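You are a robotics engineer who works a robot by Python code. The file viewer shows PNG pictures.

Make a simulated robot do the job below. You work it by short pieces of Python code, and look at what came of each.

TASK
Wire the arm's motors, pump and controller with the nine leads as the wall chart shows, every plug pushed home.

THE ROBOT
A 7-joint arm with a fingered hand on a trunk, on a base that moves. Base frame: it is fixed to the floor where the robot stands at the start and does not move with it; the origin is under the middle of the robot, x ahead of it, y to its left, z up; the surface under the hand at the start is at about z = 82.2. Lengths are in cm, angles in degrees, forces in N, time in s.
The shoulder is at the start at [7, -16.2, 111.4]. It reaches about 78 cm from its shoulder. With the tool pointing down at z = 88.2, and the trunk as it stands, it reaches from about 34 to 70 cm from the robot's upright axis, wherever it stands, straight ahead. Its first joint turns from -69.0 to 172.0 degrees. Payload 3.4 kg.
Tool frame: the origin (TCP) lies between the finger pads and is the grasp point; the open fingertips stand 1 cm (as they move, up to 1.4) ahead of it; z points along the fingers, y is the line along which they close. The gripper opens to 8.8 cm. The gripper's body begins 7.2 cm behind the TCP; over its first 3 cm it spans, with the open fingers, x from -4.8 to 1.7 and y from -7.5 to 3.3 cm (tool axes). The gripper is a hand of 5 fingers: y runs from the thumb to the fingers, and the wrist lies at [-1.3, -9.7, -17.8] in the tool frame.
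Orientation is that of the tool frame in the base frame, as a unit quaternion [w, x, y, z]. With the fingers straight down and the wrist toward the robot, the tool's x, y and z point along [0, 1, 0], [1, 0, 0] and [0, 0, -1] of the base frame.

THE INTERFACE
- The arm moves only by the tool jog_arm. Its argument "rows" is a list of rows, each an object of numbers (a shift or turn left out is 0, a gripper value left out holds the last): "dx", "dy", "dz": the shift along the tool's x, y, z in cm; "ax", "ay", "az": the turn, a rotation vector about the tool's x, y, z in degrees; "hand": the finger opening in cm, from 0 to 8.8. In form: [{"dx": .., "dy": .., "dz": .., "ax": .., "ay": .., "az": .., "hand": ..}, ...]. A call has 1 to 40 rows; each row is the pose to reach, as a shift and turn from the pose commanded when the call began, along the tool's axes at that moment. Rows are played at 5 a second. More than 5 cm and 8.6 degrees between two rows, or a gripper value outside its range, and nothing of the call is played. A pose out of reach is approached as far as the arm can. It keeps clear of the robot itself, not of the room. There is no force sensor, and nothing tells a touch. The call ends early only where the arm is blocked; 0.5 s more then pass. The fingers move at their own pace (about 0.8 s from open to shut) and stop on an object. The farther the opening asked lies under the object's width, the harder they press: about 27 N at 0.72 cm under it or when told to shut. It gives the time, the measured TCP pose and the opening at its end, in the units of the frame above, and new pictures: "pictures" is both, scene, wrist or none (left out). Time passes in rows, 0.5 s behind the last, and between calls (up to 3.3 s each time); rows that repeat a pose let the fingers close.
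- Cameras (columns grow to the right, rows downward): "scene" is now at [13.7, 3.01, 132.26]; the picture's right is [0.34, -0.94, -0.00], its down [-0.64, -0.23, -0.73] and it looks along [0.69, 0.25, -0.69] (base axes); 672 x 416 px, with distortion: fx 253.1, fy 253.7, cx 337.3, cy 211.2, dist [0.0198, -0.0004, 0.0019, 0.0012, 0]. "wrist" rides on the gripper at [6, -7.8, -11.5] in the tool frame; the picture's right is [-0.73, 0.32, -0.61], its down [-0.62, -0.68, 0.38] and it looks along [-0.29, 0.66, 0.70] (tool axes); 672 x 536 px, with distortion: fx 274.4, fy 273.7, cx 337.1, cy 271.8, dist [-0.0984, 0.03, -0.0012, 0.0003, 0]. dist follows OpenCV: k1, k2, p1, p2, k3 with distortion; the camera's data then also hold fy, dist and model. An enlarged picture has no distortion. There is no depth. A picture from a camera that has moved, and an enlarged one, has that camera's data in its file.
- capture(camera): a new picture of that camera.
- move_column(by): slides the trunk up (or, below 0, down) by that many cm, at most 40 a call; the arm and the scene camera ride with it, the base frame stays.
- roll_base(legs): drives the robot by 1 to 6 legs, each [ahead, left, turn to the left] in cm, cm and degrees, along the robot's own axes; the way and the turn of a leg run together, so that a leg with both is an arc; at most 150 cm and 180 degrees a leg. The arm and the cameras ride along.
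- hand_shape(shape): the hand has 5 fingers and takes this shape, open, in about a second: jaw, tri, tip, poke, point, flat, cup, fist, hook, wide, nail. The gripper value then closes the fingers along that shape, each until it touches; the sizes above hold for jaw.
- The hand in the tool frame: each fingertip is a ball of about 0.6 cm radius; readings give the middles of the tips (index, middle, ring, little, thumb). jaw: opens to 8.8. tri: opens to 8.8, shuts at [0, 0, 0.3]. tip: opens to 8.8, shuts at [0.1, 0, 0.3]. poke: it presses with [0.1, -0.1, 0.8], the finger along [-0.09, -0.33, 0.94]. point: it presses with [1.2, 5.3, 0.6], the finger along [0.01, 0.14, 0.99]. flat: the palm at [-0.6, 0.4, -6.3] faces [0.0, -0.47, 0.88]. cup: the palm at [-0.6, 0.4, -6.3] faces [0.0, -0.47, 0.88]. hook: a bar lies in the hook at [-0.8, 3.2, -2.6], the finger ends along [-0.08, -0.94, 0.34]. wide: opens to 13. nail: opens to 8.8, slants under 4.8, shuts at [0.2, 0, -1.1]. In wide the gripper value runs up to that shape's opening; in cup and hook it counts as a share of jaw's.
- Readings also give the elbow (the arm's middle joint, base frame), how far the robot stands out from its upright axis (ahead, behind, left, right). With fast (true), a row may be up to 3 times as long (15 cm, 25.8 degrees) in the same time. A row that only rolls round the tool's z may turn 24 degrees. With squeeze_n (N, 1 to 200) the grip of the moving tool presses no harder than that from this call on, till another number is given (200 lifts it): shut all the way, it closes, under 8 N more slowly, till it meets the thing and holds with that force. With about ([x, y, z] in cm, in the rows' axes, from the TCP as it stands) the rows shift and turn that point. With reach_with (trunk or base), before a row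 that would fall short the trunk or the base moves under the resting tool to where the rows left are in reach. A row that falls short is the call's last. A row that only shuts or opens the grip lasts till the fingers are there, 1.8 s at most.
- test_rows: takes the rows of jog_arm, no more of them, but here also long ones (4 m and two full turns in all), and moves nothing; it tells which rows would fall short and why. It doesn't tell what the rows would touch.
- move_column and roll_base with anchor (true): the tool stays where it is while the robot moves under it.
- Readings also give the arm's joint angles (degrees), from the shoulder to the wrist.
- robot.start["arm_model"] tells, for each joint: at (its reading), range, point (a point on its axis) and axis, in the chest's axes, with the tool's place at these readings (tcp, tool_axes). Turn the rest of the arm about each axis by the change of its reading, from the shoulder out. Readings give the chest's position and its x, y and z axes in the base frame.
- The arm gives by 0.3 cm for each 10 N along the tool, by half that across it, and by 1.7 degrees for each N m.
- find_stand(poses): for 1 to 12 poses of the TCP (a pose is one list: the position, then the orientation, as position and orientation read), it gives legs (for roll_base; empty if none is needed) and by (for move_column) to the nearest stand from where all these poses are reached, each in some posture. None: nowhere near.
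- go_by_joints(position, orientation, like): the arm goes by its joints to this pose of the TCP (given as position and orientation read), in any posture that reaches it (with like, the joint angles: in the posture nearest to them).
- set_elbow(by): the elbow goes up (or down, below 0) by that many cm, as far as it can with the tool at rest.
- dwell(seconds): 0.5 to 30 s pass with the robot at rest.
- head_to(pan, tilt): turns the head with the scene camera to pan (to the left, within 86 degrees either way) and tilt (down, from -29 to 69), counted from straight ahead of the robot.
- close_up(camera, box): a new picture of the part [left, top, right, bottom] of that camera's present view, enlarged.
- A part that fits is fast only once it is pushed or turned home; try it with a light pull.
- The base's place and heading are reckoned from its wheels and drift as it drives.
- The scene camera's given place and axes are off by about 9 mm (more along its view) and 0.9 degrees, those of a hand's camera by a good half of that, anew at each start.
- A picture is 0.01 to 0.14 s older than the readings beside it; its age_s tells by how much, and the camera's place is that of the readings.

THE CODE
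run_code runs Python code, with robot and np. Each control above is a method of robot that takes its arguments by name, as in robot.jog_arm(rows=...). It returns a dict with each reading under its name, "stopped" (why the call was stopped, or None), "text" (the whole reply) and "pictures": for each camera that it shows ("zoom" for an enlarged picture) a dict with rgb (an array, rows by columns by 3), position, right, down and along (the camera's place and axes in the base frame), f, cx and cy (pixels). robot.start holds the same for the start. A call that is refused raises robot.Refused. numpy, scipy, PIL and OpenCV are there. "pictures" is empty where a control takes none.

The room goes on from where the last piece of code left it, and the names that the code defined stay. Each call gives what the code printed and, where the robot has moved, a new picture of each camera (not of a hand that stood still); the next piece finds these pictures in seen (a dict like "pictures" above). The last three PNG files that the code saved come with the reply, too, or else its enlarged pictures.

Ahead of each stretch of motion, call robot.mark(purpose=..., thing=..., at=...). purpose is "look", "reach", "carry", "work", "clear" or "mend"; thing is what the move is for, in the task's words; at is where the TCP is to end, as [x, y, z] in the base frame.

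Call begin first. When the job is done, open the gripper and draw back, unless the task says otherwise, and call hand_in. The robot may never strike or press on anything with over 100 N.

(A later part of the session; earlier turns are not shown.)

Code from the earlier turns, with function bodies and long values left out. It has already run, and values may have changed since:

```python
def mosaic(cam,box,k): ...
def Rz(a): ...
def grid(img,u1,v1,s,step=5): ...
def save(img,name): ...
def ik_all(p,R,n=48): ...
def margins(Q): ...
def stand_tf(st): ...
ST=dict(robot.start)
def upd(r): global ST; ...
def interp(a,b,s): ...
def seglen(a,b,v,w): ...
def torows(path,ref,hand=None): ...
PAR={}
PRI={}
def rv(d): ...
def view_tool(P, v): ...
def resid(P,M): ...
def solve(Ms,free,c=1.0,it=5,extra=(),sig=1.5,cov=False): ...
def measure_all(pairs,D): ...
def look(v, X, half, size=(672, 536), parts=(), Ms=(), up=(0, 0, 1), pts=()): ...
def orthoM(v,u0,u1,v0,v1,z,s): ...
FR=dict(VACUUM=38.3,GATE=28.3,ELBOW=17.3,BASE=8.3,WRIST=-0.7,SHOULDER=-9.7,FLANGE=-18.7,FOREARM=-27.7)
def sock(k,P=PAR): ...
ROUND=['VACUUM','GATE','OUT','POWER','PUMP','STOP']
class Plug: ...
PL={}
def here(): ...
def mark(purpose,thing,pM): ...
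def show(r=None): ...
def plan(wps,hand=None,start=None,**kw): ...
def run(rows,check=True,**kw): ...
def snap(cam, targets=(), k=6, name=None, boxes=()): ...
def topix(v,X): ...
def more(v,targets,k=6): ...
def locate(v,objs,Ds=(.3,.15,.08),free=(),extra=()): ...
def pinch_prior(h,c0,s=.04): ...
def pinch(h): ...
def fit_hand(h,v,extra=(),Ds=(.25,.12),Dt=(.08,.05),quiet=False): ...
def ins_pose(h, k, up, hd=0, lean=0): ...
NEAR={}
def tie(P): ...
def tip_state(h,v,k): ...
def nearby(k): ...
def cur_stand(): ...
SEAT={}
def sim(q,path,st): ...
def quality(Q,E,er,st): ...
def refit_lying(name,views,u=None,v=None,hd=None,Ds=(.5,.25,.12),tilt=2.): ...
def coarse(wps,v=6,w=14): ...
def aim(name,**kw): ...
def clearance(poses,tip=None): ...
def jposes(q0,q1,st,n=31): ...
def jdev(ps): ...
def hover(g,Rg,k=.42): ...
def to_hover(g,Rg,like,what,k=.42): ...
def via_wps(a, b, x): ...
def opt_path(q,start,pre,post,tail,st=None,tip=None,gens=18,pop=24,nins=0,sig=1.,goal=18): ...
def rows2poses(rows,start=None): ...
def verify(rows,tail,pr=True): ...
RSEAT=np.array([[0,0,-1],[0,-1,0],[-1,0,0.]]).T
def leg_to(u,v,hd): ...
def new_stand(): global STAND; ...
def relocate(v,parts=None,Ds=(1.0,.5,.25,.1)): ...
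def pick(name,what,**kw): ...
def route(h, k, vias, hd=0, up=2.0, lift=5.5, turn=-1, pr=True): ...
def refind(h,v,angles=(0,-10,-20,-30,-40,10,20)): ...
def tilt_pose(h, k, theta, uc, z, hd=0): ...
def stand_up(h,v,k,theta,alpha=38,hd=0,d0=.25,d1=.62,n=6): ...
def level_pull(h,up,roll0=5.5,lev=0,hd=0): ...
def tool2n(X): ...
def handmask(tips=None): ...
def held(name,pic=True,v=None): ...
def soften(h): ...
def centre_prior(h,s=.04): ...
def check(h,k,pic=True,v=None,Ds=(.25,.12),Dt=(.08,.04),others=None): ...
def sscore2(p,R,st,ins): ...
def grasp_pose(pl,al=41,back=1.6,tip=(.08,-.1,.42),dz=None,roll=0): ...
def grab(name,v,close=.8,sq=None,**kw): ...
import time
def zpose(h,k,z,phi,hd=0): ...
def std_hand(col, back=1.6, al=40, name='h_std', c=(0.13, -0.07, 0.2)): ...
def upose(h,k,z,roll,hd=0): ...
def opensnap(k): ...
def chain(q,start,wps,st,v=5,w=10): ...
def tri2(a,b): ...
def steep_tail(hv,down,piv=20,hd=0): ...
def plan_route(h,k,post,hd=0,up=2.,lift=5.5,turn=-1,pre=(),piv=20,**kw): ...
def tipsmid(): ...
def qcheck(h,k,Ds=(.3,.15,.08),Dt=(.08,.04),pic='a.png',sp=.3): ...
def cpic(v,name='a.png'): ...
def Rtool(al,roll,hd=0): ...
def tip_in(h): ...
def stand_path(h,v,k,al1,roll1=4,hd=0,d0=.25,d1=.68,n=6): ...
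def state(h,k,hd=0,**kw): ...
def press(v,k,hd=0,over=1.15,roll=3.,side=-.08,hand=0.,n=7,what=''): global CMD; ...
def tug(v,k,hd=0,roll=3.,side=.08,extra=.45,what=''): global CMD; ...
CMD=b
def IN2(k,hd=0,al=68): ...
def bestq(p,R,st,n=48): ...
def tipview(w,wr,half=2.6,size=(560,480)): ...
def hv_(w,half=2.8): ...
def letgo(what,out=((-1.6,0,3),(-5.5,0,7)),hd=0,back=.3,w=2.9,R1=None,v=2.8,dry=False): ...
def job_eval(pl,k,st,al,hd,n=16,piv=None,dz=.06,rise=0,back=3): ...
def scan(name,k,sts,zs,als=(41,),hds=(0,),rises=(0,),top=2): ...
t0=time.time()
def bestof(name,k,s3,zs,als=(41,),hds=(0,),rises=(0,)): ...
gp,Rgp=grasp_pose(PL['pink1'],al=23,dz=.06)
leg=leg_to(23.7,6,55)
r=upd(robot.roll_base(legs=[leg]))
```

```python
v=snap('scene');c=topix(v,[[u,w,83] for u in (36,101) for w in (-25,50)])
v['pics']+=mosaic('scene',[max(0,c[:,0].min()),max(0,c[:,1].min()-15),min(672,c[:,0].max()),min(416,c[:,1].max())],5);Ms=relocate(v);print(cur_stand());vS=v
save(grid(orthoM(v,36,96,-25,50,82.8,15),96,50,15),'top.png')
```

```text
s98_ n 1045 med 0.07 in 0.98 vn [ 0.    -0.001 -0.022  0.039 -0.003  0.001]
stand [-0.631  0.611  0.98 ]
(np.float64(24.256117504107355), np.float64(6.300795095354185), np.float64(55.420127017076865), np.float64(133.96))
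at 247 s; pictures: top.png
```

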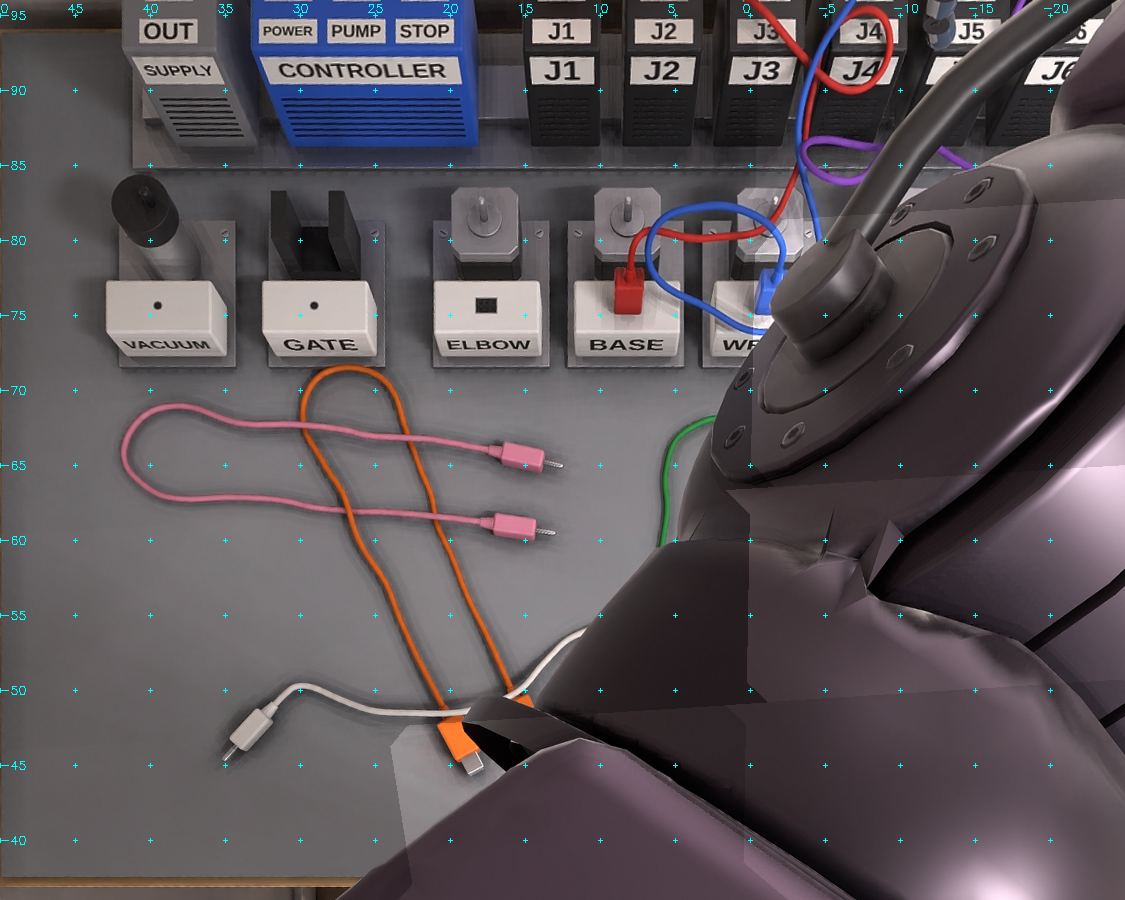

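```python
refit_lying('pink1',[vS]);refit_lying('pink2',[vS])
AL=24;gp,Rgp=grasp_pose(PL['pink1'],al=AL,dz=.06);hp=hover(gp,Rgp,.3);st=cur_stand();q=np.array(ST['joint angles'])
(c,m,cl,Q,wpsR),x=opt_path(q,here(),[],[(hp,Rgp)],[(gp,Rgp)],st,None,gens=10,pop=16);print(round(m),round(cl,1),Q[-1].round(),x.round(1),[p.round(0).tolist() for p,R in wpsR])
Hn=std_hand('pink',1.7,AL,'h_nom')
for rise in (0,7):
  for hd in (10,25,40):
    hvn=ins_pose(Hn,'GATE',1.5,hd,lean=3);Z=Rz(np.radians(hd));st2=st[:3]+(st[3]+rise,)
    (c,mm,cl,Q2,wps),x=opt_path(Q[-1],(gp+[0,0,rise],Rgp),[] if rise else [(gp+[0,0,5.5],Rgp)],[(hvn[0]+Z@[-2,0,2],hvn[1]),hvn],steep_tail(hvn,4.,38,hd),st2,(2.9,-.1,1.5),8,16,3)
    print(rise,hd,'carry',round(mm),round(cl,1),Q2[-7].round(),Q2[-4].round(),[p.round(0).tolist() for p,R in wps])
```

```text
pink1 at [65.239 13.813 82.804] heading -102.5 pitch 0.1 roll 0.4 n 84 med 0.09 in 1.00
pink2 at [60.682 14.345 82.804] heading -98.6 pitch 0.0 roll 0.3 n 84 med 0.07 in 1.00
13 7.5 [  63.   40. -132.   55.  -34.   66.   62.] [-0.9 -0.6  1.   1.9  0.6  0.4 -1.4 -0.2  0.8 -1.   1.5 -0.1  0.2 -1.1] [[68.0, -4.0, 104.0], [69.0, 12.0, 87.0], [68.0, 15.0, 88.0]]
0 10 carry 13 4.1 [ 32.  56. -90.  99. -44. -58.  49.] [ 32.  61. -79.  89. -21. -14.  58.] [[66.0, 16.0, 89.0], [65.0, 23.0, 93.0], [72.0, 30.0, 91.0], [72.0, 28.0, 92.0], [74.0, 28.0, 90.0]]
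0 25 carry 11 4.2 [-14.  32.  -8.  96.  27.  -9. -71.] [  4.  46. -24.  82.  84. -29. -82.] [[66.0, 16.0, 89.0], [72.0, 14.0, 92.0], [75.0, 26.0, 92.0], [72.0, 28.0, 92.0], [74.0, 28.0, 90.0]]
0 40 carry 0 4.3 [ 36.  64. -95.  90.  90.  33. -95.] [  37.   59.  -79.   73.  155.  -23. -136.] [[66.0, 16.0, 89.0], [65.0, 20.0, 99.0], [74.0, 25.0, 109.0], [72.0, 27.0, 92.0], [74.0, 28.0, 90.0]]
7 10 carry 14 4.6 [  35.   46. -102.   80.  -49.  -59.   65.] [ 23.  49. -70.  70. -63.  -7.  93.] [[64.0, 13.0, 92.0], [75.0, 26.0, 91.0], [72.0, 28.0, 92.0], [74.0, 28.0, 90.0]]
7 25 carry 10 5.3 [ 22.  50. -81.  77. -77. -39.  73.] [ 15.  44. -45.  62. -55.  20.  60.] [[76.0, 24.0, 98.0], [76.0, 23.0, 95.0], [72.0, 28.0, 92.0], [74.0, 28.0, 90.0]]
7 40 carry -1 4.5 [ 13.  50. -63.  70.  52.  26. -71.] [  52.   43. -126.   50.   44.   36.   -2.] [[70.0, 18.0, 92.0], [77.0, 16.0, 99.0], [72.0, 27.0, 92.0], [74.0, 28.0, 90.0]]
at 247 s; pictures: none, as the robot has not moved
```

```python
best=None
for i in range(3):
    r=opt_path(q,here(),[],[(hp+[0,-1.5,3],Rgp),(hp,Rgp)],[(gp,Rgp)],st,None,gens=10,pop=16,goal=16);(c,m,cl,Q,w_),x=r
    print(round(c,1),round(m),round(cl,1),Q[-1].round(),[p.round(0).tolist() for p,R in w_])
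    if best is None or c<best[0][0]: best=r
wpsR=best[0][4];rows=plan(wpsR,hand=(2.5,.2,.8),v=3.4,w=7.5);print(len(rows),clearance(rows2poses(rows)).round(0));verify(rows,[(gp,Rgp)])
```

```text
19.4 9 5.6 [  58.   43. -119.   55.  -44.   69.   66.] [[65.0, -2.0, 93.0], [76.0, 12.0, 95.0], [68.0, 13.0, 91.0], [68.0, 15.0, 88.0]]
15.7 12 4.2 [  62.   41. -130.   55.  -35.   66.   62.] [[66.0, 0.0, 99.0], [62.0, 0.0, 88.0], [68.0, 13.0, 91.0], [68.0, 15.0, 88.0]]
18.4 11 3.8 [  61.   42. -126.   55.  -38.   67.   64.] [[69.0, -8.0, 89.0], [63.0, 3.0, 88.0], [68.0, 13.0, 91.0], [68.0, 15.0, 88.0]]
18 [17. 13. 15. 15. 13. 11.  9.  6.  5.  4.  4.  5.  5.  5.  6.  4.  3.  2.]
   [  33.  116. -102.   97.   21.   42.   36.]
   [  45.  114. -113.  112.   20.   30.   11.]
   [  46.   96. -123.   97.   16.   46.    5.]
   [  50.   78. -125.   79.    1.   58.   19.]
   [  70.   70. -132.   81.  -28.   57.   51.]
   [  77.   51. -137.   71.  -37.   67.   66.]
end [  72.   46. -135.   63.  -35.   68.   63.] margin 10.0 max step 6.0
every row is in reach
at 247 s; pictures: scene, wrist
```

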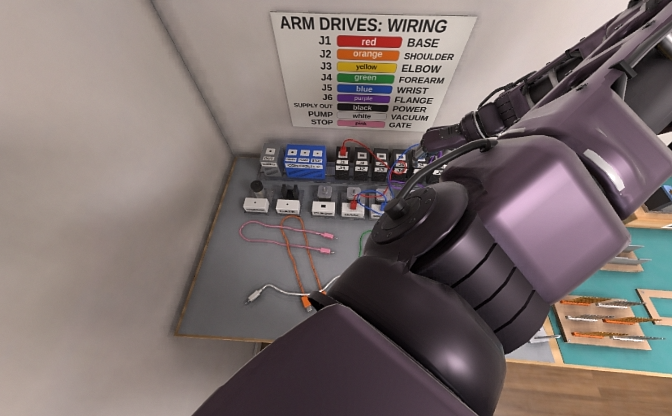

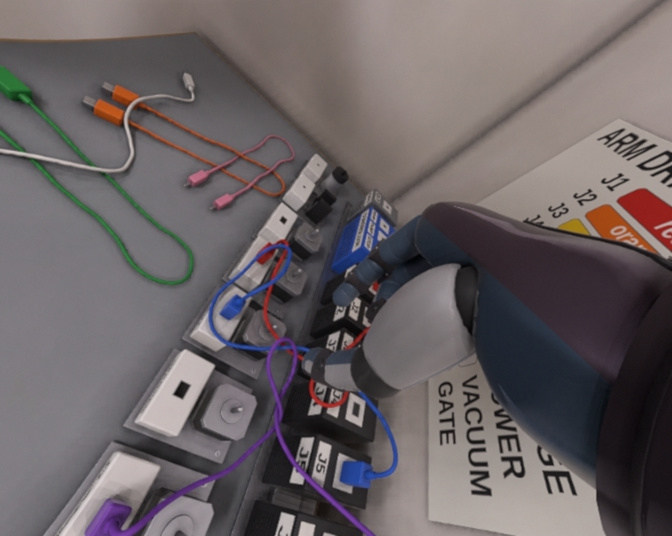

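```python
hp=hover(gp,Rgp,.33);Rs,o=stand_tf(st);Q,E=ik_all(Rs.T@(hp-o),Rs.T@Rgp,96);m=margins(Q)
for i in np.argsort(-m)[:8]:
    ps=jposes(q,Q[i],st);c=clearance(ps);Qd,md,ix,_=chain(Q[i],(hp,Rgp),[(gp,Rgp)],st,2,5)
    print(Q[i].round(),m[i].round(),md.min().round(),'elbow',(Rs@E[i]+o).round(),'clear',c.min().round(1),np.round(jdev(ps),1))
i=np.argsort(-m)[0];print([p.round(0).tolist() for p,R in jposes(q,Q[i],st)[::3]])
```

```text
[  72.   47. -134.   63.  143.  -69. -116.] 12.0 12.0 elbow [ 71.   8. 125.] clear -8.7 [16.8 48.   5.1]
[  72.   47. -134.   63.  -37.   69.   64.] 12.0 12.0 elbow [ 71.   8. 125.] clear 2.4 [ 5.8 32.6  0.4]
[  70.   48. -129.   63.  -40.   70.   66.] 11.0 11.0 elbow [ 71.   7. 125.] clear 2.4 [ 5.4 32.1  0.3]
[  70.   48. -129.   63.  140.  -70. -114.] 11.0 11.0 elbow [ 71.   7. 125.] clear -8.4 [16.8 48.1  4.7]
[  67.   49. -124.   63.  136.  -71. -112.] 10.0 10.0 elbow [ 71.   7. 124.] clear -8.1 [16.8 48.2  4.4]
[  67.   49. -124.   63.  -44.   71.   68.] 10.0 10.0 elbow [ 71.   7. 124.] clear 2.4 [ 5.  31.6  0.2]
[  73.   46. -138.   63.  -33.   67.   62.] 9.0 9.0 elbow [ 71.   9. 125.] clear 2.4 [ 6.2 33.2  0.6]
[  73.   46. -138.   63.  147.  -67. -118.] 9.0 9.0 elbow [ 71.   9. 125.] clear -9.0 [16.8 48.   5.4]
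[[76.0, -8.0, 104.0], [80.0, -7.0, 100.0], [83.0, -7.0, 95.0], [84.0, -7.0, 91.0], [84.0, -6.0, 88.0], [82.0, -5.0, 85.0], [80.0, -2.0, 84.0], [77.0, 1.0, 83.0], [74.0, 5.0, 84.0], [71.0, 10.0, 85.0], [68.0, 15.0, 88.0]]
at 247 s; pictures: none, as the robot has not moved
```

```python
like=np.array([70,48,-129,63,-40,70,66.]);i=np.abs(Q-like).sum(1).argmin();ps=jposes(q,Q[i],st)
print([p.round(0).tolist() for p,R in ps[::3]],clearance(ps)[::3].round(0))
```

```text
[[76.0, -8.0, 104.0], [74.0, -6.0, 101.0], [72.0, -3.0, 98.0], [70.0, -1.0, 95.0], [69.0, 2.0, 93.0], [67.0, 4.0, 91.0], [66.0, 6.0, 90.0], [66.0, 8.0, 89.0], [66.0, 10.0, 88.0], [67.0, 12.0, 88.0], [68.0, 15.0, 88.0]] [17. 11. 11.  9.  8.  7.  5.  4.  3.  3.  2.]
at 247 s; pictures: none, as the robot has not moved
```

```python
to_hover(gp,Rgp,like,'pink lead, far plug',k=.33);
```

```text
[  70.   48. -129.   63.  -40.   70.   66.] clear 2.4 dev,len,sink [ 5.4 32.1  0.3]
t 250.4 M [68.023 14.789 88.15 ] w 2.92 q [69.5, 49.3, -127.4, 64.5, -42.0, 70.0, 67.2] chest z 133.81 tips [0.01, 2.0, 0.25] [0.02, -2.07, 0.3]
at 250 s; pictures: scene, wrist
```

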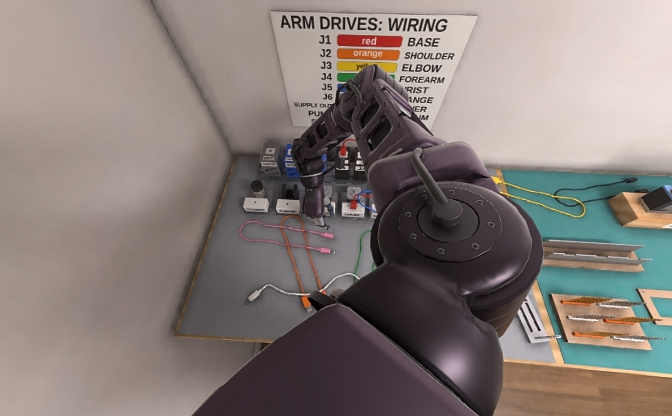

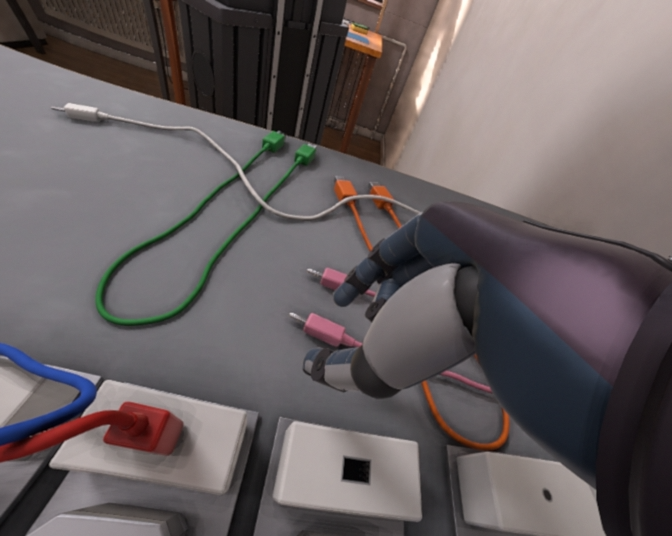

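```python
v=aim('pink1',Ds=(.4,.2,.08));va=v
gp,Rgp=grasp_pose(PL['pink1'],al=AL,dz=.03);print(gp,view_tool(PAR,v)[0],here()[0])
q=np.array(ST['joint angles']);Qd,md,ix,_=chain(q,here(),[(gp,Rgp)],st,2,5);cands=[]
for hd in (0,10,10,20):
    hvn=ins_pose(Hn,'GATE',1.5,hd,lean=3);Z=Rz(np.radians(hd))
    (c,mm,cl,Q2,wps),x=opt_path(Qd[-1],(gp,Rgp),[(gp+[0,0,5],Rgp)],[(hvn[0]+Z@[-2,0,2],hvn[1]),hvn],steep_tail(hvn,4.,38,hd),st,(2.9,-.1,1.5),12,18,3)
    print(hd,'cost %.1f'%c,'carry',round(mm),round(cl,1),Q2[-7].round(),Q2[-4].round(),[p.round(0).tolist() for p,R in wps]);cands.append((hd,wps))
```

```text
pink1 at [65.332 13.765 82.816] heading -102.5 pitch -0.6 roll 0.9 n 69 med 0.16 in 1.00
[65.635 15.587 83.214] [67.99  14.872 88.096] [68.023 14.789 88.15 ]
0 cost 15.9 carry 14 3.6 [ 29.  52. -83.  99. -37. -67.  44.] [ 28.  59. -74.  92. -15. -26.  56.] [[66.0, 16.0, 88.0], [65.0, 23.0, 92.0], [68.0, 25.0, 90.0], [72.0, 28.0, 92.0], [74.0, 28.0, 90.0]]
10 cost 18.3 carry 16 3.9 [ 34.  56. -92.  99. -44. -59.  50.] [ 33.  61. -80.  89. -23. -14.  60.] [[66.0, 16.0, 88.0], [76.0, 27.0, 97.0], [63.0, 27.0, 97.0], [72.0, 28.0, 92.0], [74.0, 28.0, 90.0]]
10 cost 15.3 carry 17 4.0 [ 39.  56. -99.  99. -43. -61.  53.] [ 36.  61. -85.  89. -28. -15.  68.] [[66.0, 16.0, 88.0], [62.0, 19.0, 94.0], [75.0, 34.0, 103.0], [72.0, 28.0, 92.0], [74.0, 28.0, 90.0]]
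20 cost 14.3 carry 15 3.6 [-14.  27.  -5.  97.  12. -12. -59.] [  4.  49. -28.  85.  75. -23. -67.] [[66.0, 16.0, 88.0], [67.0, 26.0, 92.0], [73.0, 20.0, 92.0], [72.0, 28.0, 92.0], [74.0, 28.0, 90.0]]
at 250 s; pictures: a.png
```

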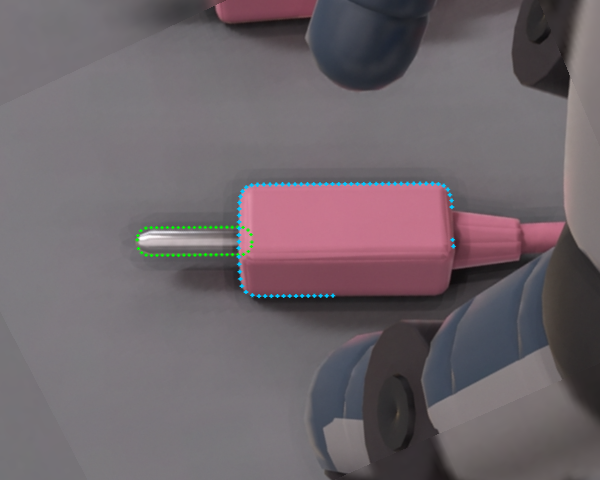

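```python
v=va;more(v,[sock('ELBOW'),sock('GATE'),sock('ELBOW')+[0,4,0],sock('BASE')],4);v['hide']=[P.body for P in SEAT.values()]
Ms=locate(v,NEAR['ELBOW']+NEAR['GATE']+NEAR['BASE'],(.3,.12,.05));v['hide']=[]
refit_lying('pink1',[v],Ds=(.2,.08));print(view_tool(PAR,v)[0],here()[0])
def grab(name,v,close=.8,sq=None,z=None,pre=None,**kw):
    global CMD
    g,Rg=grasp_pose(PL[name],**kw);s=view_tool(PAR,v)
    if z is not None: g[2]=z
    rows=plan([(g+[0,0,max(.8,(s[0][2]-g[2])*.45)],Rg),(g,Rg)],start=s,v=1.4,blend=.5)
    if pre: rows[1]['hand']=pre
    rows.append(dict(rows[-1]));rows.append(dict(rows[-1],hand=close));run(rows,**({'squeeze_n':sq} if sq else {}));CMD=(g,Rg);return g,Rg
mark('reach','pink lead, far plug',gp);grab('pink1',v,close=.5,sq=18,z=83.22,al=AL,back=1.6,tip=(.08,-.06,.3),pre=2.4)
H,vh=held('pink1');p,Rp=H.local();print('fingers at',Rp.T@(tipsmid()-p))
```

```text
w99_ n 164 med 0.63 in 0.88 vn [-0.097  0.014 -0.024 -0.018  0.03   0.067]
pink1 at [65.243 13.773 82.812] heading -102.4 pitch -0.4 roll 0.7 n 69 med 0.15 in 1.00
[67.894 14.887 88.071] [68.023 14.789 88.15 ]
t 252.9 M [65.751 15.431 83.3  ] w 1.19 q [61.2, 42.9, -125.2, 56.6, -40.0, 67.0, 64.6] chest z 133.81 tips [0.09, 0.9, 0.32] [0.0, -1.24, 0.18]
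in hand: pinch [ 0.035 -0.165  0.326] tip [ 2.712 -0.29   1.675] axis [ 0.892 -0.042  0.45 ] alpha 26.8 wide [-0.027 -0.999 -0.038] sd [0.019 0.026 0.039 1.329 0.899 1.082]
w100_ n 49 med 0.14 in 1.00 vn [0. 0. 0. 0. 0. 0.]
fingers at [-1.625  0.008  0.072]
at 253 s; pictures: scene, wrist, a.png
```

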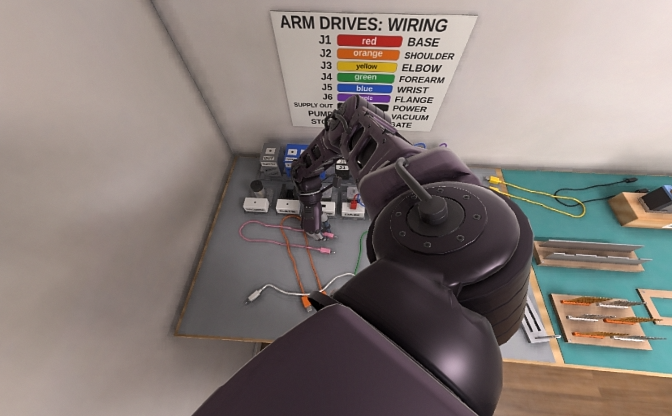

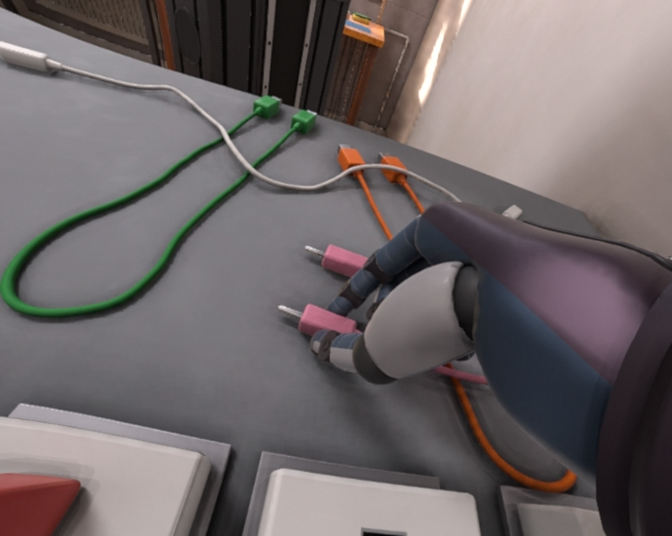

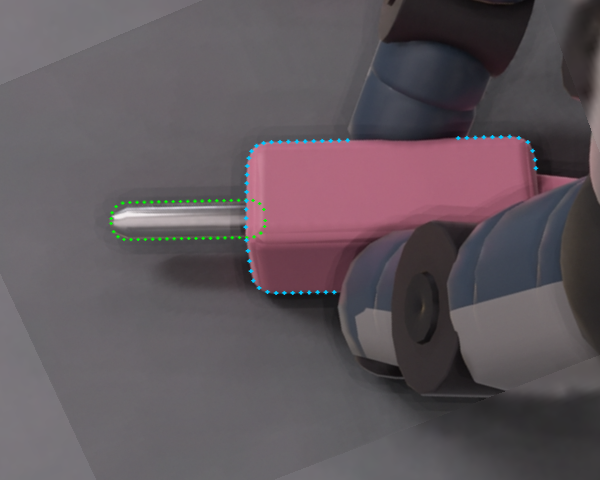

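```python
HD=5;hv=ins_pose(H,'GATE',1.6,HD,lean=1);t,R=here();best=None
for i in range(3):
    r=opt_path(np.array(ST['joint angles']),(t,R),[(t+[0,0,5],R)],[(hv[0]+[-2,0,2],hv[1]),hv],steep_tail(hv,4.1,36,HD),tip=(2.9,-.2,1.6),nins=3,gens=12,pop=18,goal=15)
    (c,m,cl,Q,w_),x=r;print(round(c,1),round(m),round(cl,1),Q[-7].round(),[p.round(0).tolist() for p,R_ in w_])
    if best is None or c<best[0][0]: best=r
rows=plan(best[0][4],v=3.2,w=7);print(len(rows));ok=verify(rows,steep_tail(hv,4.1,36,HD))
```

```text
13.4 15 3.9 [  40.   54. -100.  100.  -41.  -66.   56.] [[66.0, 15.0, 88.0], [58.0, 24.0, 92.0], [64.0, 25.0, 93.0], [72.0, 28.0, 92.0], [74.0, 28.0, 90.0]]
14.1 15 4.1 [  40.   54. -101.  100.  -41.  -66.   56.] [[66.0, 15.0, 88.0], [62.0, 20.0, 100.0], [69.0, 34.0, 94.0], [72.0, 28.0, 92.0], [74.0, 28.0, 90.0]]
11.9 17 3.8 [ 34.  55. -92. 100. -43. -63.  52.] [[66.0, 15.0, 88.0], [58.0, 26.0, 90.0], [69.0, 21.0, 92.0], [72.0, 28.0, 92.0], [74.0, 28.0, 90.0]]
22
   [  63.   45. -126.   60.  -41.   67.   66.]
   [  69.   54. -122.   77.  -38.   58.   70.]
   [  62.   60. -113.   88.  -28.   41.   62.]
   [  56.   68. -108.  102.  -26.   16.   56.]
   [  46.   74. -101.  113.  -31.   -9.   53.]
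   [ 36.  74. -97. 117. -40. -36.  56.]
   [ 34.  62. -95. 112. -40. -61.  50.]
   [ 34.  55. -93. 100. -42. -63.  53.]
   [ 51.  68. -97. 119.  -4. -44.  51.]
end [ 34.  55. -93. 100. -42. -63.  53.] margin 14.0 max step 5.0
every row is in reach
at 253 s; pictures: scene, wrist
```

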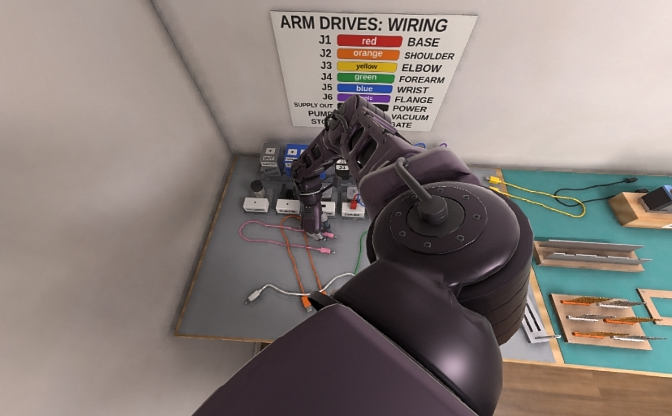

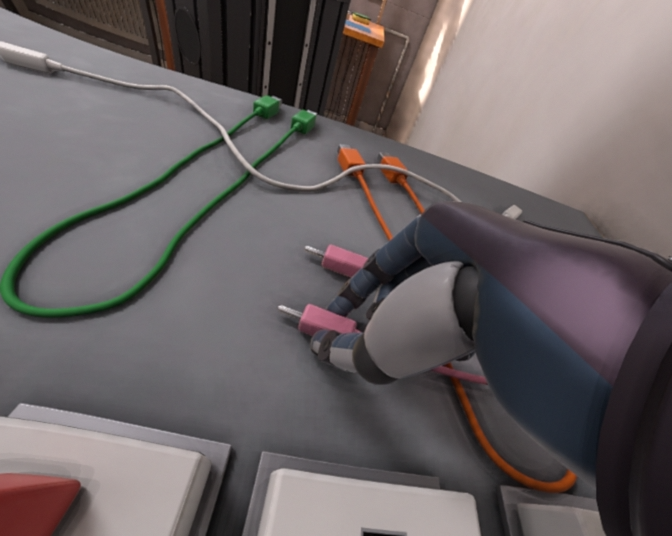

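```python
def path_cost(q,start,pre,post,tail,x,st,tip,goal=18,nins=0):
    a=pre[-1] if pre else start;wps=list(pre)+via_wps(a,post[0],x)+list(post)
    ps=[start]+coarse([start]+wps);Q,E,er=sim(q,ps+list(tail),st);m=np.minimum(quality(Q,E,er,st),Q[:,3]-15)
    if nins:
        sl=slice(len(ps)-1,len(ps)+nins);m[sl]=np.minimum(m[sl],np.abs(Q[sl,1]-90)+np.abs(Q[sl,5])+8)
    T=np.array([p for p,R in ps]);far=(np.linalg.norm(T-T[0],axis=1)>5)&(np.linalg.norm(T-T[-1],axis=1)>5)
    c=clearance(ps,tip)[far].min() if far.any() else 9
    L=sum(seglen(a,b,3.2,7) for a,b in zip(ps[:-1],ps[1:]));mm=m[1:].min()
    zig=((x[:3]-x[7:10])**2).sum()+((x[3:6]-x[10:13])**2).sum()*.4
    return max(0,goal-mm)+np.maximum(0,goal-m[1:]).mean()*.5+L*.5+4*max(0,3.5-c)+.3*(x[:3]**2+x[7:10]**2).sum()+.2*(x**2).sum()+1.2*zig,mm,c,Q,wps
def best_path(start,pre,post,tail,tries=3,q=None,**kw):
    best=None;q=np.array(ST['joint angles']) if q is None else q;kw.setdefault('gens',12);kw.setdefault('pop',18);kw.setdefault('goal',15)
    for i in range(tries):
        r=opt_path(q,start,pre,post,tail,**kw);(c,m,cl,Q,w_),x=r;print(round(c,1),round(m),round(cl,1),Q[-len(tail)-1].round(),[p.round(0).tolist() for p,R_ in w_])
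        if best is None or c<best[0]: best=r[0]
        if not x[[0,1,3]].any(): break
    return best
b=best_path((t,R),[(t+[0,0,5],R)],[(hv[0]+[-2,0,2],hv[1]),hv],steep_tail(hv,4.1,36,HD),tip=(2.9,-.2,1.6),nins=3,gens=14)
rows=plan(b[4],v=3.2,w=7);print(len(rows));ok=verify(rows,steep_tail(hv,4.1,36,HD),False)
```

```text
16.3 18 3.9 [ 29.  55. -86. 100. -43. -61.  50.] [[66.0, 15.0, 88.0], [70.0, 29.0, 93.0], [71.0, 36.0, 95.0], [72.0, 28.0, 92.0], [74.0, 28.0, 90.0]]
14.6 15 3.9 [ 22.  54. -75. 100. -45. -57.  46.] [[66.0, 15.0, 88.0], [67.0, 25.0, 92.0], [72.0, 28.0, 95.0], [72.0, 28.0, 92.0], [74.0, 28.0, 90.0]]
13.8 17 3.9 [ 37.  55. -97. 100. -42. -64.  54.] [[66.0, 15.0, 88.0], [67.0, 28.0, 93.0], [68.0, 31.0, 90.0], [72.0, 28.0, 92.0], [74.0, 28.0, 90.0]]
21
end [ 35.  55. -94. 100. -42. -64.  53.] margin 14.0 max step 6.0
every row is in reach
at 253 s; pictures: scene, wrist
```

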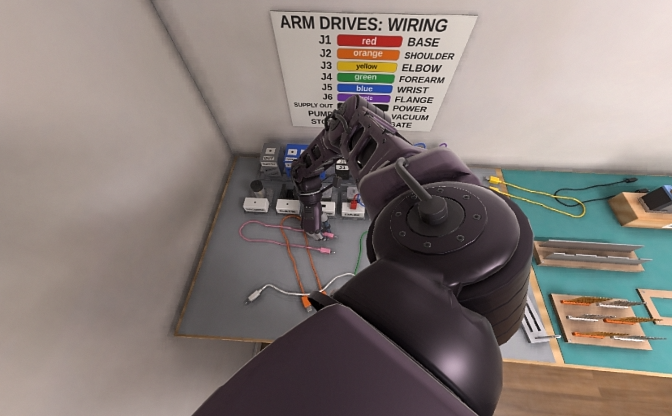

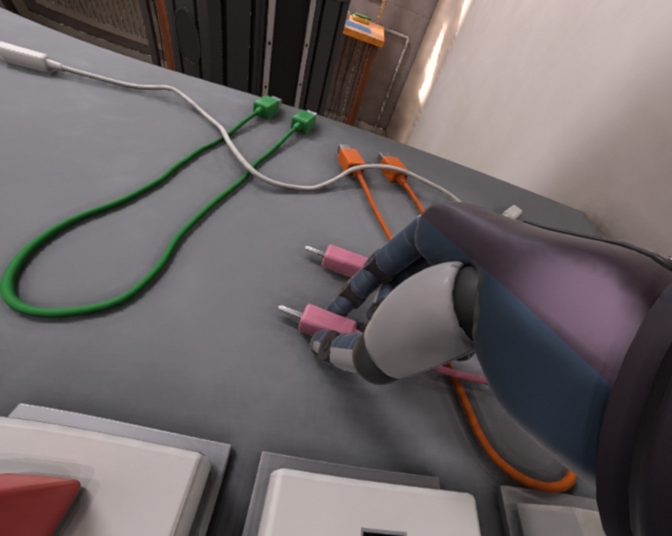

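```python
mark('carry','pink lead to GATE',hv[0]);run(rows,check=False);CMD=hv
def qcheck(h,k,Ds=(.3,.15,.08),Dt=(.08,.04),sp=.3,v=None,find=True):
    t,R=here();p,Rp=h.local();s=sock(k);m=tipsmid()
    if v is None: v=snap('wrist',[t+R@(p-Rp[:,0]*.4),s+[-.8,0,0]]+([s+[-1,3,-1.5],s+[-1,-3,-1.5]] if k in FR else [s+[-3,0,-.5]]))
    v['mask']=handmask();c0=pinch(h)
    def cen(P): p,R=h.local(P);return np.array([((m-p)@R[:,1])/.05])
    best=None
    for a in (0,-12,12,-24,24,-36) if find else (0,):
        h.R0=rv([0,-a,0])@Rp;PAR[h.pn][:]=np.r_[c0+h.R0[:,0]*1.6,0,0,0];PRI[h.pn]=(PAR[h.pn].copy(),np.array([.5,.5,.5,6,10,8]))
        try: Mh=fit_hand(h,v,extra=[pinch_prior(h,c0,sp),(cen,[h.pn])],Ds=Ds,Dt=Dt,quiet=True);r=np.concatenate([resid(PAR,M) for M in Mh])
        except Exception: continue
        n=int((abs(r)<1.5).sum())
        if best is None or n>best[0]: best=(n,len(r),Mh,h.R0.copy(),PAR[h.pn].copy())
        if n>60 and n>.85*len(r): break
    v['good'],tot,v['Mh'],h.R0,PAR[h.pn][:]=best;p,Rp=h.local()
    v['hide']=[h.body,h.tip]+[P.body for P in SEAT.values()];v['Ms']=locate(v,sum([NEAR[j] for j in nearby(k)],[]),(.3,.12,.05));v['hide']=[]
    print('good',v['good'],'of',tot,'alpha %.1f'%np.degrees(np.arctan2(Rp[2,0],Rp[0,0])),'fingers at',(Rp.T@(m-p)).round(2),'w',ST['gripper_width']);v['tip']=tip_state(h,v,k);v['k']=k
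    return v
v=qcheck(H,'GATE');cpic(v)
```

```text
t 257.6 M [73.684 28.399 90.38 ] w 0.96 q [36.2, 54.4, -95.6, 99.4, -42.0, -64.2, 53.5] chest z 133.95 tips [0.18, 0.74, 0.3] [0.17, -1.0, 0.21]
w101_ n 100 med 0.37 in 0.95 vn [-0.02   0.016  0.148 -0.017  0.005 -0.059]
good 77 of 92 alpha 24.0 fingers at [-1.59 -0.02  0.15] w 0.96
tip - GATE [-0.193  0.03   1.586] lean (tip towards u,v) deg [-3.6 -1.4] twist 3.9
at 258 s; pictures: scene, wrist, a.png
```

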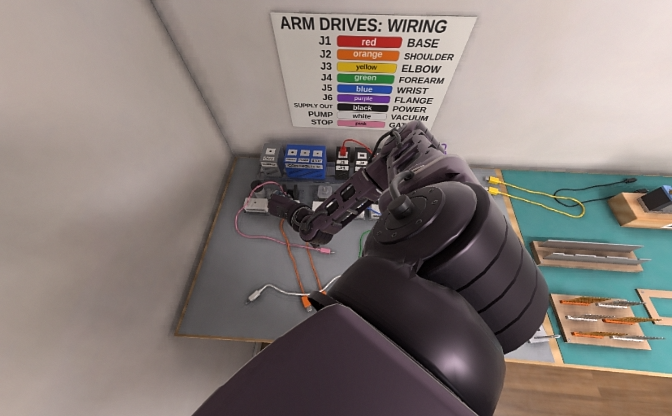

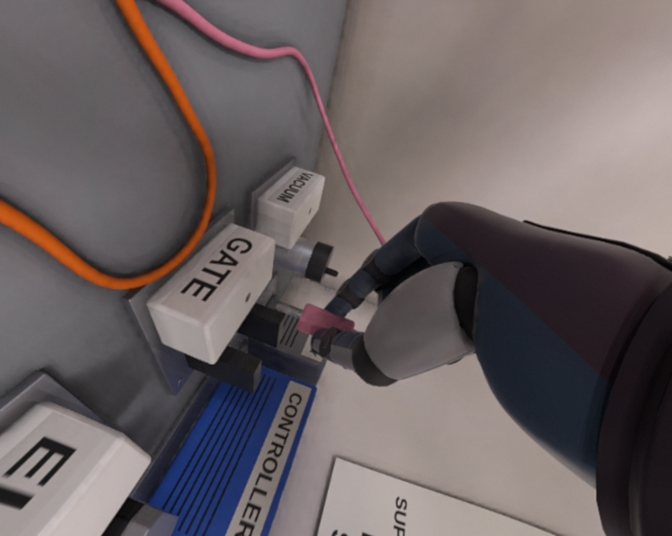

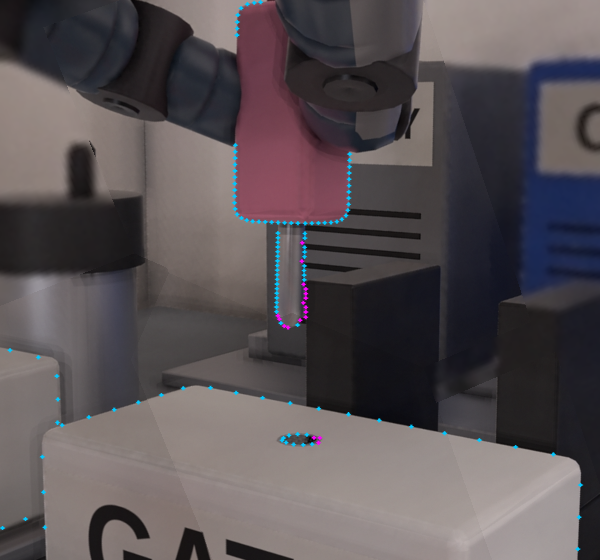

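```python
def near(h,v,k,up=.3,maxrot=6):
    # stand the plug upright (by the least turn) with its tip `up` over the hole
    global CMD
    s=view_tool(PAR,v);p,Rp=h.local();a=s[1]@Rp[:,0];w=np.cross(a,[0,0,-1]);r=np.degrees(w)
    if not h.round: y=s[1]@Rp[:,1];r[2]=-np.degrees(np.arctan2(y[0],-y[1]))
    R=rv(r*min(1,maxrot/max(np.linalg.norm(r),1e-6)))@s[1];tg=(sock(k)+[0,0,up]-R@tip_in(h),R)
    mark('carry','%s lead to %s'%(h.col,k),tg[0]);run(plan([tg],start=s,v=1.2),check=False);CMD=tg
near(H,v,'GATE');v=qcheck(H,'GATE');cpic(v)
vs=snap('scene',[sock('GATE')+[0,0,1]],k=8);save(look(vs,sock('GATE')+[0,0,1],4,(500,450)),'b.png')
```

```text
t 259.5 M [73.604 28.309 89.   ] w 0.96 q [35.2, 51.2, -98.1, 94.2, -46.7, -67.4, 56.9] chest z 133.92 tips [0.18, 0.74, 0.3] [0.17, -1.0, 0.21]
w102_ n 96 med 0.24 in 0.97 vn [-0.083  0.071  0.077  0.004  0.028 -0.038]
good 75 of 88 alpha 23.5 fingers at [-1.62 -0.04  0.13] w 0.96
tip - GATE [-0.183  0.079  0.154] lean (tip towards u,v) deg [-0.8  1.3] twist 3.2
at 260 s; pictures: scene, wrist, a.png, b.png
```

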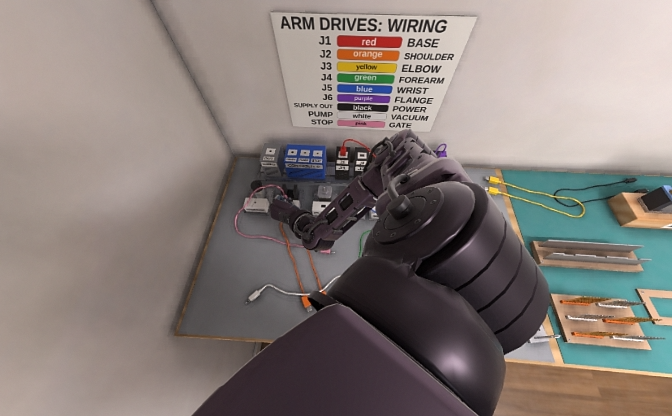

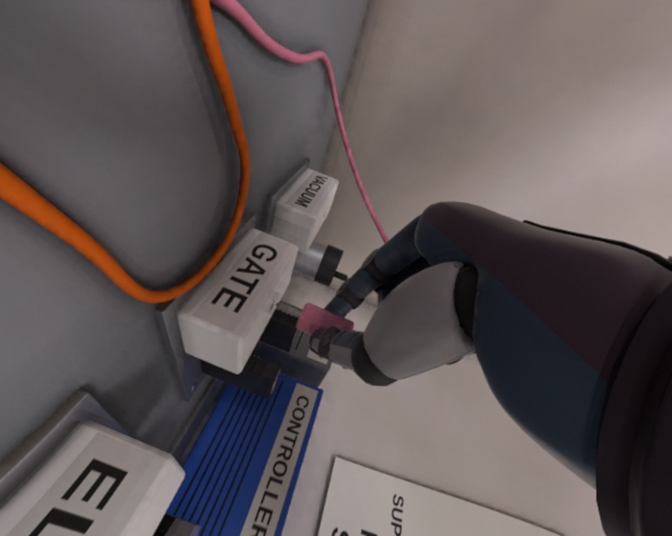

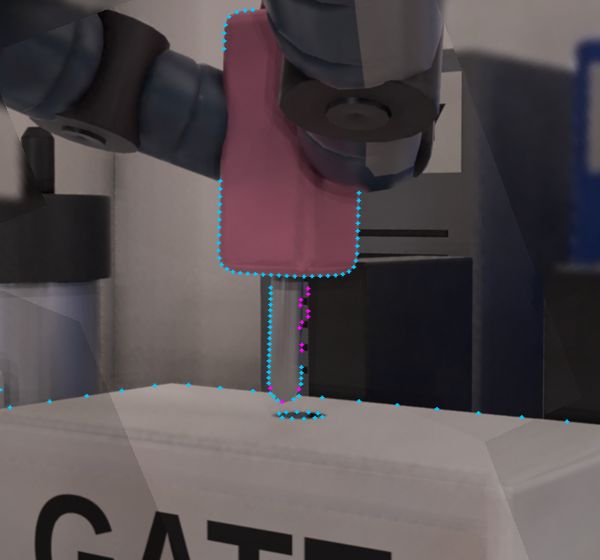

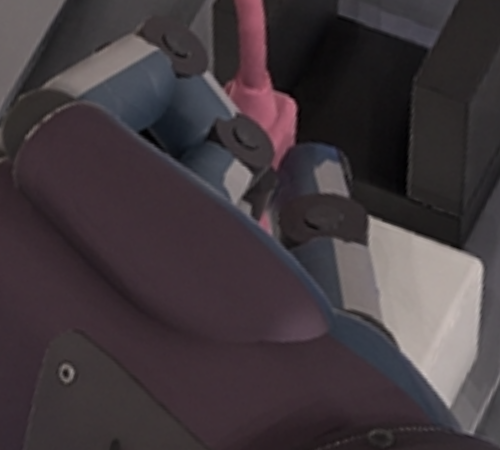

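```python
def shift(d,rot=None,n=1,hand=None,**kw):
    global CMD
    d=np.array(d,float);ps=[(CMD[0]+d*f,CMD[1] if rot is None else rv(np.array(rot,float)*f)@CMD[1]) for f in np.arange(1,n+1)/n]
    run(torows(ps,CMD,None if hand is None else [hand]+[None]*(n-1)),check=False,**kw);CMD=ps[-1]
mark('carry','pink lead to GATE',CMD[0]+[.18,-.08,0]);shift([.18,-.08,0.02]);v=qcheck(H,'GATE');cpic(v)
if np.hypot(*v['tip'][:2])<.12:
    d=-v['tip']-[0,0,.55];mark('work','enter pink plug in GATE',CMD[0]+d);shift(d,n=3);v=qcheck(H,'GATE',Dt=());cpic(v,'b.png')
```

```text
t 260.3 M [73.854 28.337 89.02 ] w 0.97 q [35.3, 51.4, -98.0, 94.1, -46.7, -67.0, 57.0] chest z 133.92 tips [0.18, 0.74, 0.3] [0.21, -1.05, 0.27]
w104_ n 53 med 0.31 in 0.96 vn [-0.058 -0.001  0.077  0.061  0.012 -0.033]
good 80 of 91 alpha 23.6 fingers at [-1.6  -0.02  0.11] w 0.97
tip - GATE [0.086 0.077 0.189] lean (tip towards u,v) deg [-0.8  2.3] twist 2.1
t 261.3 M [73.909 28.142 88.41 ] w 0.97 q [34.7, 50.7, -97.9, 92.3, -47.5, -66.8, 58.2] chest z 133.92 tips [0.18, 0.74, 0.3] [0.21, -1.05, 0.27]
w105_ n 79 med 0.37 in 0.81 vn [-0.081  0.071  0.012 -0.053  0.013 -0.078]
good 44 of 44 alpha 22.9 fingers at [-1.56 -0.02  0.1 ] w 0.97
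tip - GATE [ 0.015  0.03  -0.406] lean (tip towards u,v) deg [-1.5  3.8] twist 1.8
at 261 s; pictures: scene, wrist, a.png, b.png
```

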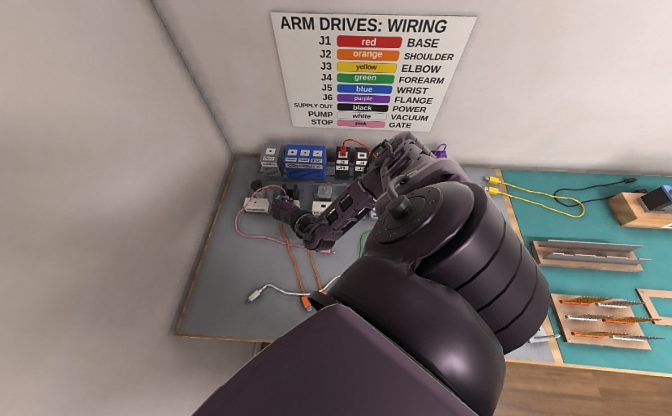

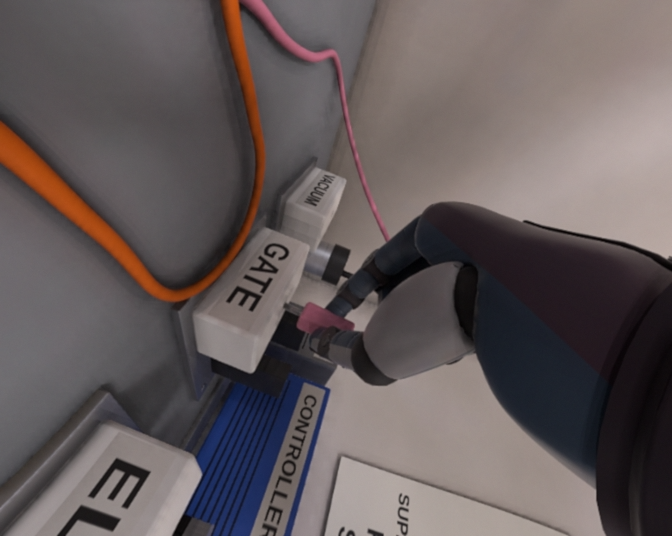

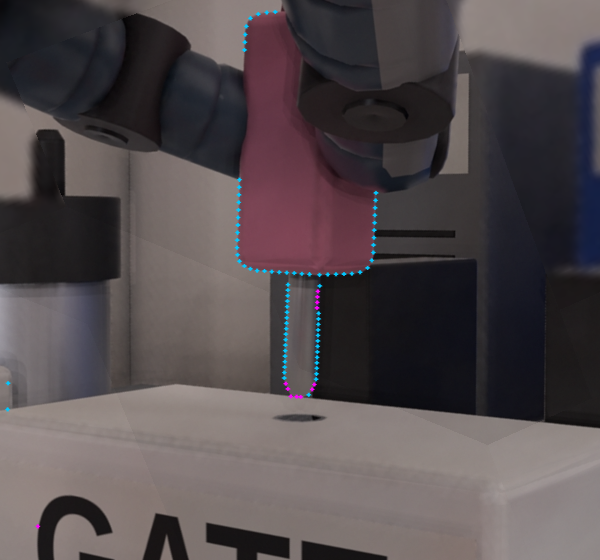

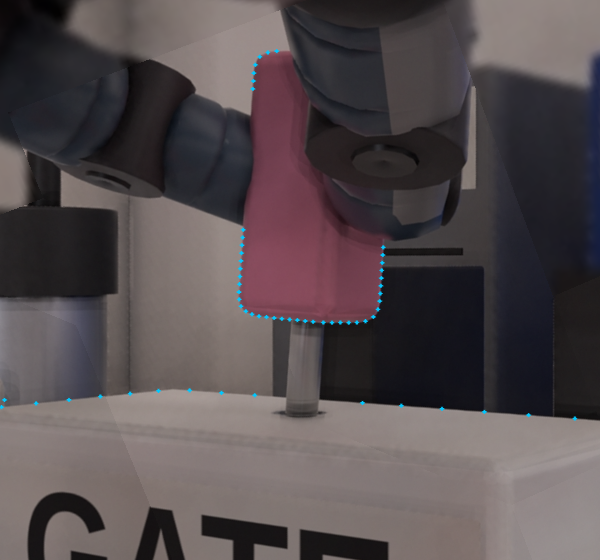

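```python
def pivot_up(h,v,k,al=66,roll=5,hd=0,depth=.62,n=6):
    global CMD
    t,R0=view_tool(PAR,v);c=tipsmid();p,Rp=h.local();f=Rp.T@(c-p);Z=Rz(np.radians(hd));L=PAR[h.dn][3]-f[0]
    P0=t+R0@c;P1=sock(k)+Z@[-f[2],0,L-depth];R1=Rtool(al,roll,hd);ps=[]
    for s in np.arange(1,n+1)/n:
        R=interp((t,R0),(t,R1),s)[1];ps.append((P0+(P1-P0)*min(1,s*2)-R@c,R))
    mark('work','press %s plug home in %s'%(h.col,k),ps[-1][0]);run(torows(ps,(t,R0)));CMD=ps[-1]
pivot_up(H,v,'GATE',hd=HD,depth=.6)
def seatfit(v,k,col,hd=0,h=None,quiet=False):
    best=None
    for z0 in (0.0,.35,.7,1.0):
      for tw in ((0,) if k not in ROUND else (0,-12,12)):
        P=Plug('in_'+k,col,sock(k)+[0,0,z0],Rz(np.radians(hd+tw))@RSEAT,'M',sig=[.06,.06,.6,4,4,3 if k not in ROUND else 10])
        if col=='white' and SOFT: soften(P)
        for D in (.25,.12,.05):
            Mb=measure_all([(v,P.body)],D)
            if Mb: solve(Mb,[P.pn],c=2,it=3)
        n=(abs(resid(PAR,Mb[0]))<1.2).sum() if Mb else 0
        if best is None or n>best[0]+2: best=(n,PAR[P.pn].copy(),Mb,P)
      if best[0]>48: break
    n,par,Mb,P=best;PAR[P.pn]=par;SEAT[k]=P;p,R=P.local();d=p-sock(k)
    if not quiet: print('%s: gap %.3f'%(k,d[2]),'off',d[:2],'lean',np.degrees(R[:2,0]).round(1),'points',n)
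    if h is not None:
        t,Rt=view_tool(PAR,v);h.R0=Rt.T@R;PAR[h.pn][:]=np.r_[Rt.T@(p-t),0,0,0]
    return d[2],Mb
SOFT=False
v=state(H,'GATE',HD)
```

```text
t 263.0 M [73.882 28.328 87.99 ] w 0.66 q [46.5, 62.9, -96.4, 95.3, -16.1, -23.3, 64.2] chest z 134.03 tips [0.12, 0.66, 0.33] [-0.01, -0.92, 0.17]
w106_ n 107 med 0.26 in 0.96 vn [ 0.006  0.     0.052 -0.011 -0.001 -0.063]
GATE: gap 0.663 off [ 0.062 -0.007] lean [-3.6  0.8] points 38
fingers at [-1.5  -0.    0.11] defl [ 0.04 -0.06 -0.29] w 0.66 [0.12, 0.66, 0.33] [-0.01, -0.92, 0.17]
at 263 s; pictures: scene, wrist, a.png
```

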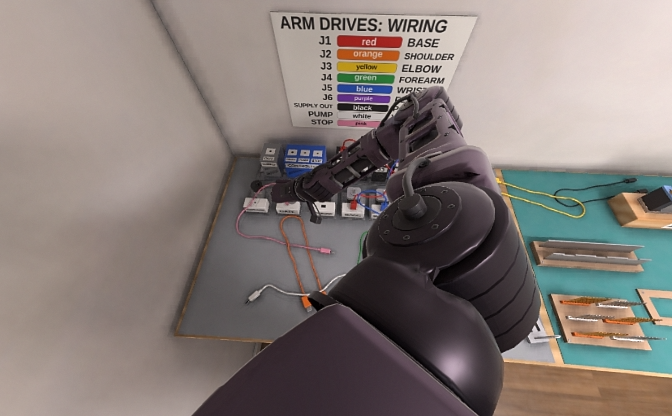

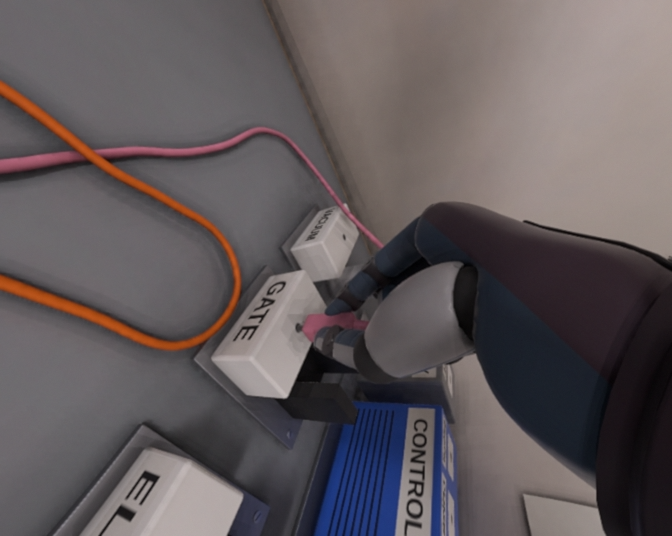

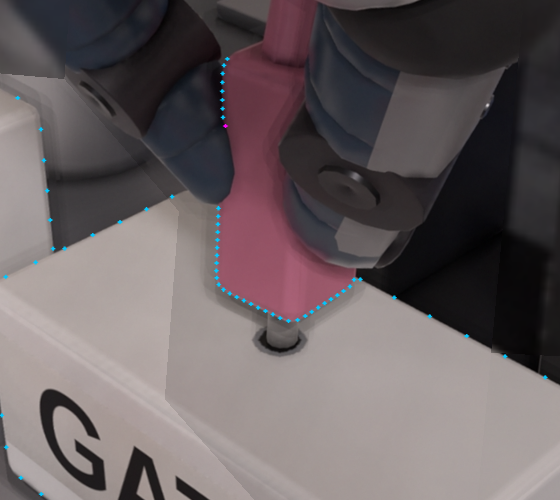

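```python
def press(v,k,hd=0,over=1.15,roll=3.,side=-.08,hand=0.,n=7,what='',sq=None):
    global CMD
    Z=Rz(np.radians(hd));L=v['gap']-v['fing'][0];fix=np.r_[np.radians(v['lean'])*(L+.4)*.8,0]
    tot=v['gap']+over;ps=[];hs=[]
    if hand is not None: ps=[CMD];hs=[hand]
    for f in np.arange(1,n+1)/n:
        g=np.clip((f*tot-(v['gap']-.45))/1.1,0,1)
        ps.append((CMD[0]+fix*min(1,f*3)+Z@[0,side*g,-tot*f],rv(Z[:,0]*roll*g)@CMD[1]));hs.append(None)
    mark('work','press %s plug home in %s'%(what,k),ps[-1][0]);run(torows(ps,CMD,hs),check=False,**({'squeeze_n':sq} if sq else {}));CMD=ps[-1]
CMD=view_tool(PAR,v);press(v,'GATE',HD,over=1.0,roll=2,side=-.05,hand=None,n=6,what='pink',sq=23)
```

```text
t 264.8 M [73.739 28.372 86.88 ] w 0.54 q [40.4, 61.4, -90.7, 92.1, -23.7, -21.6, 69.2] chest z 133.82 tips [0.12, 0.66, 0.33] [-0.02, -0.92, 0.2]
at 265 s; pictures: scene, wrist
```

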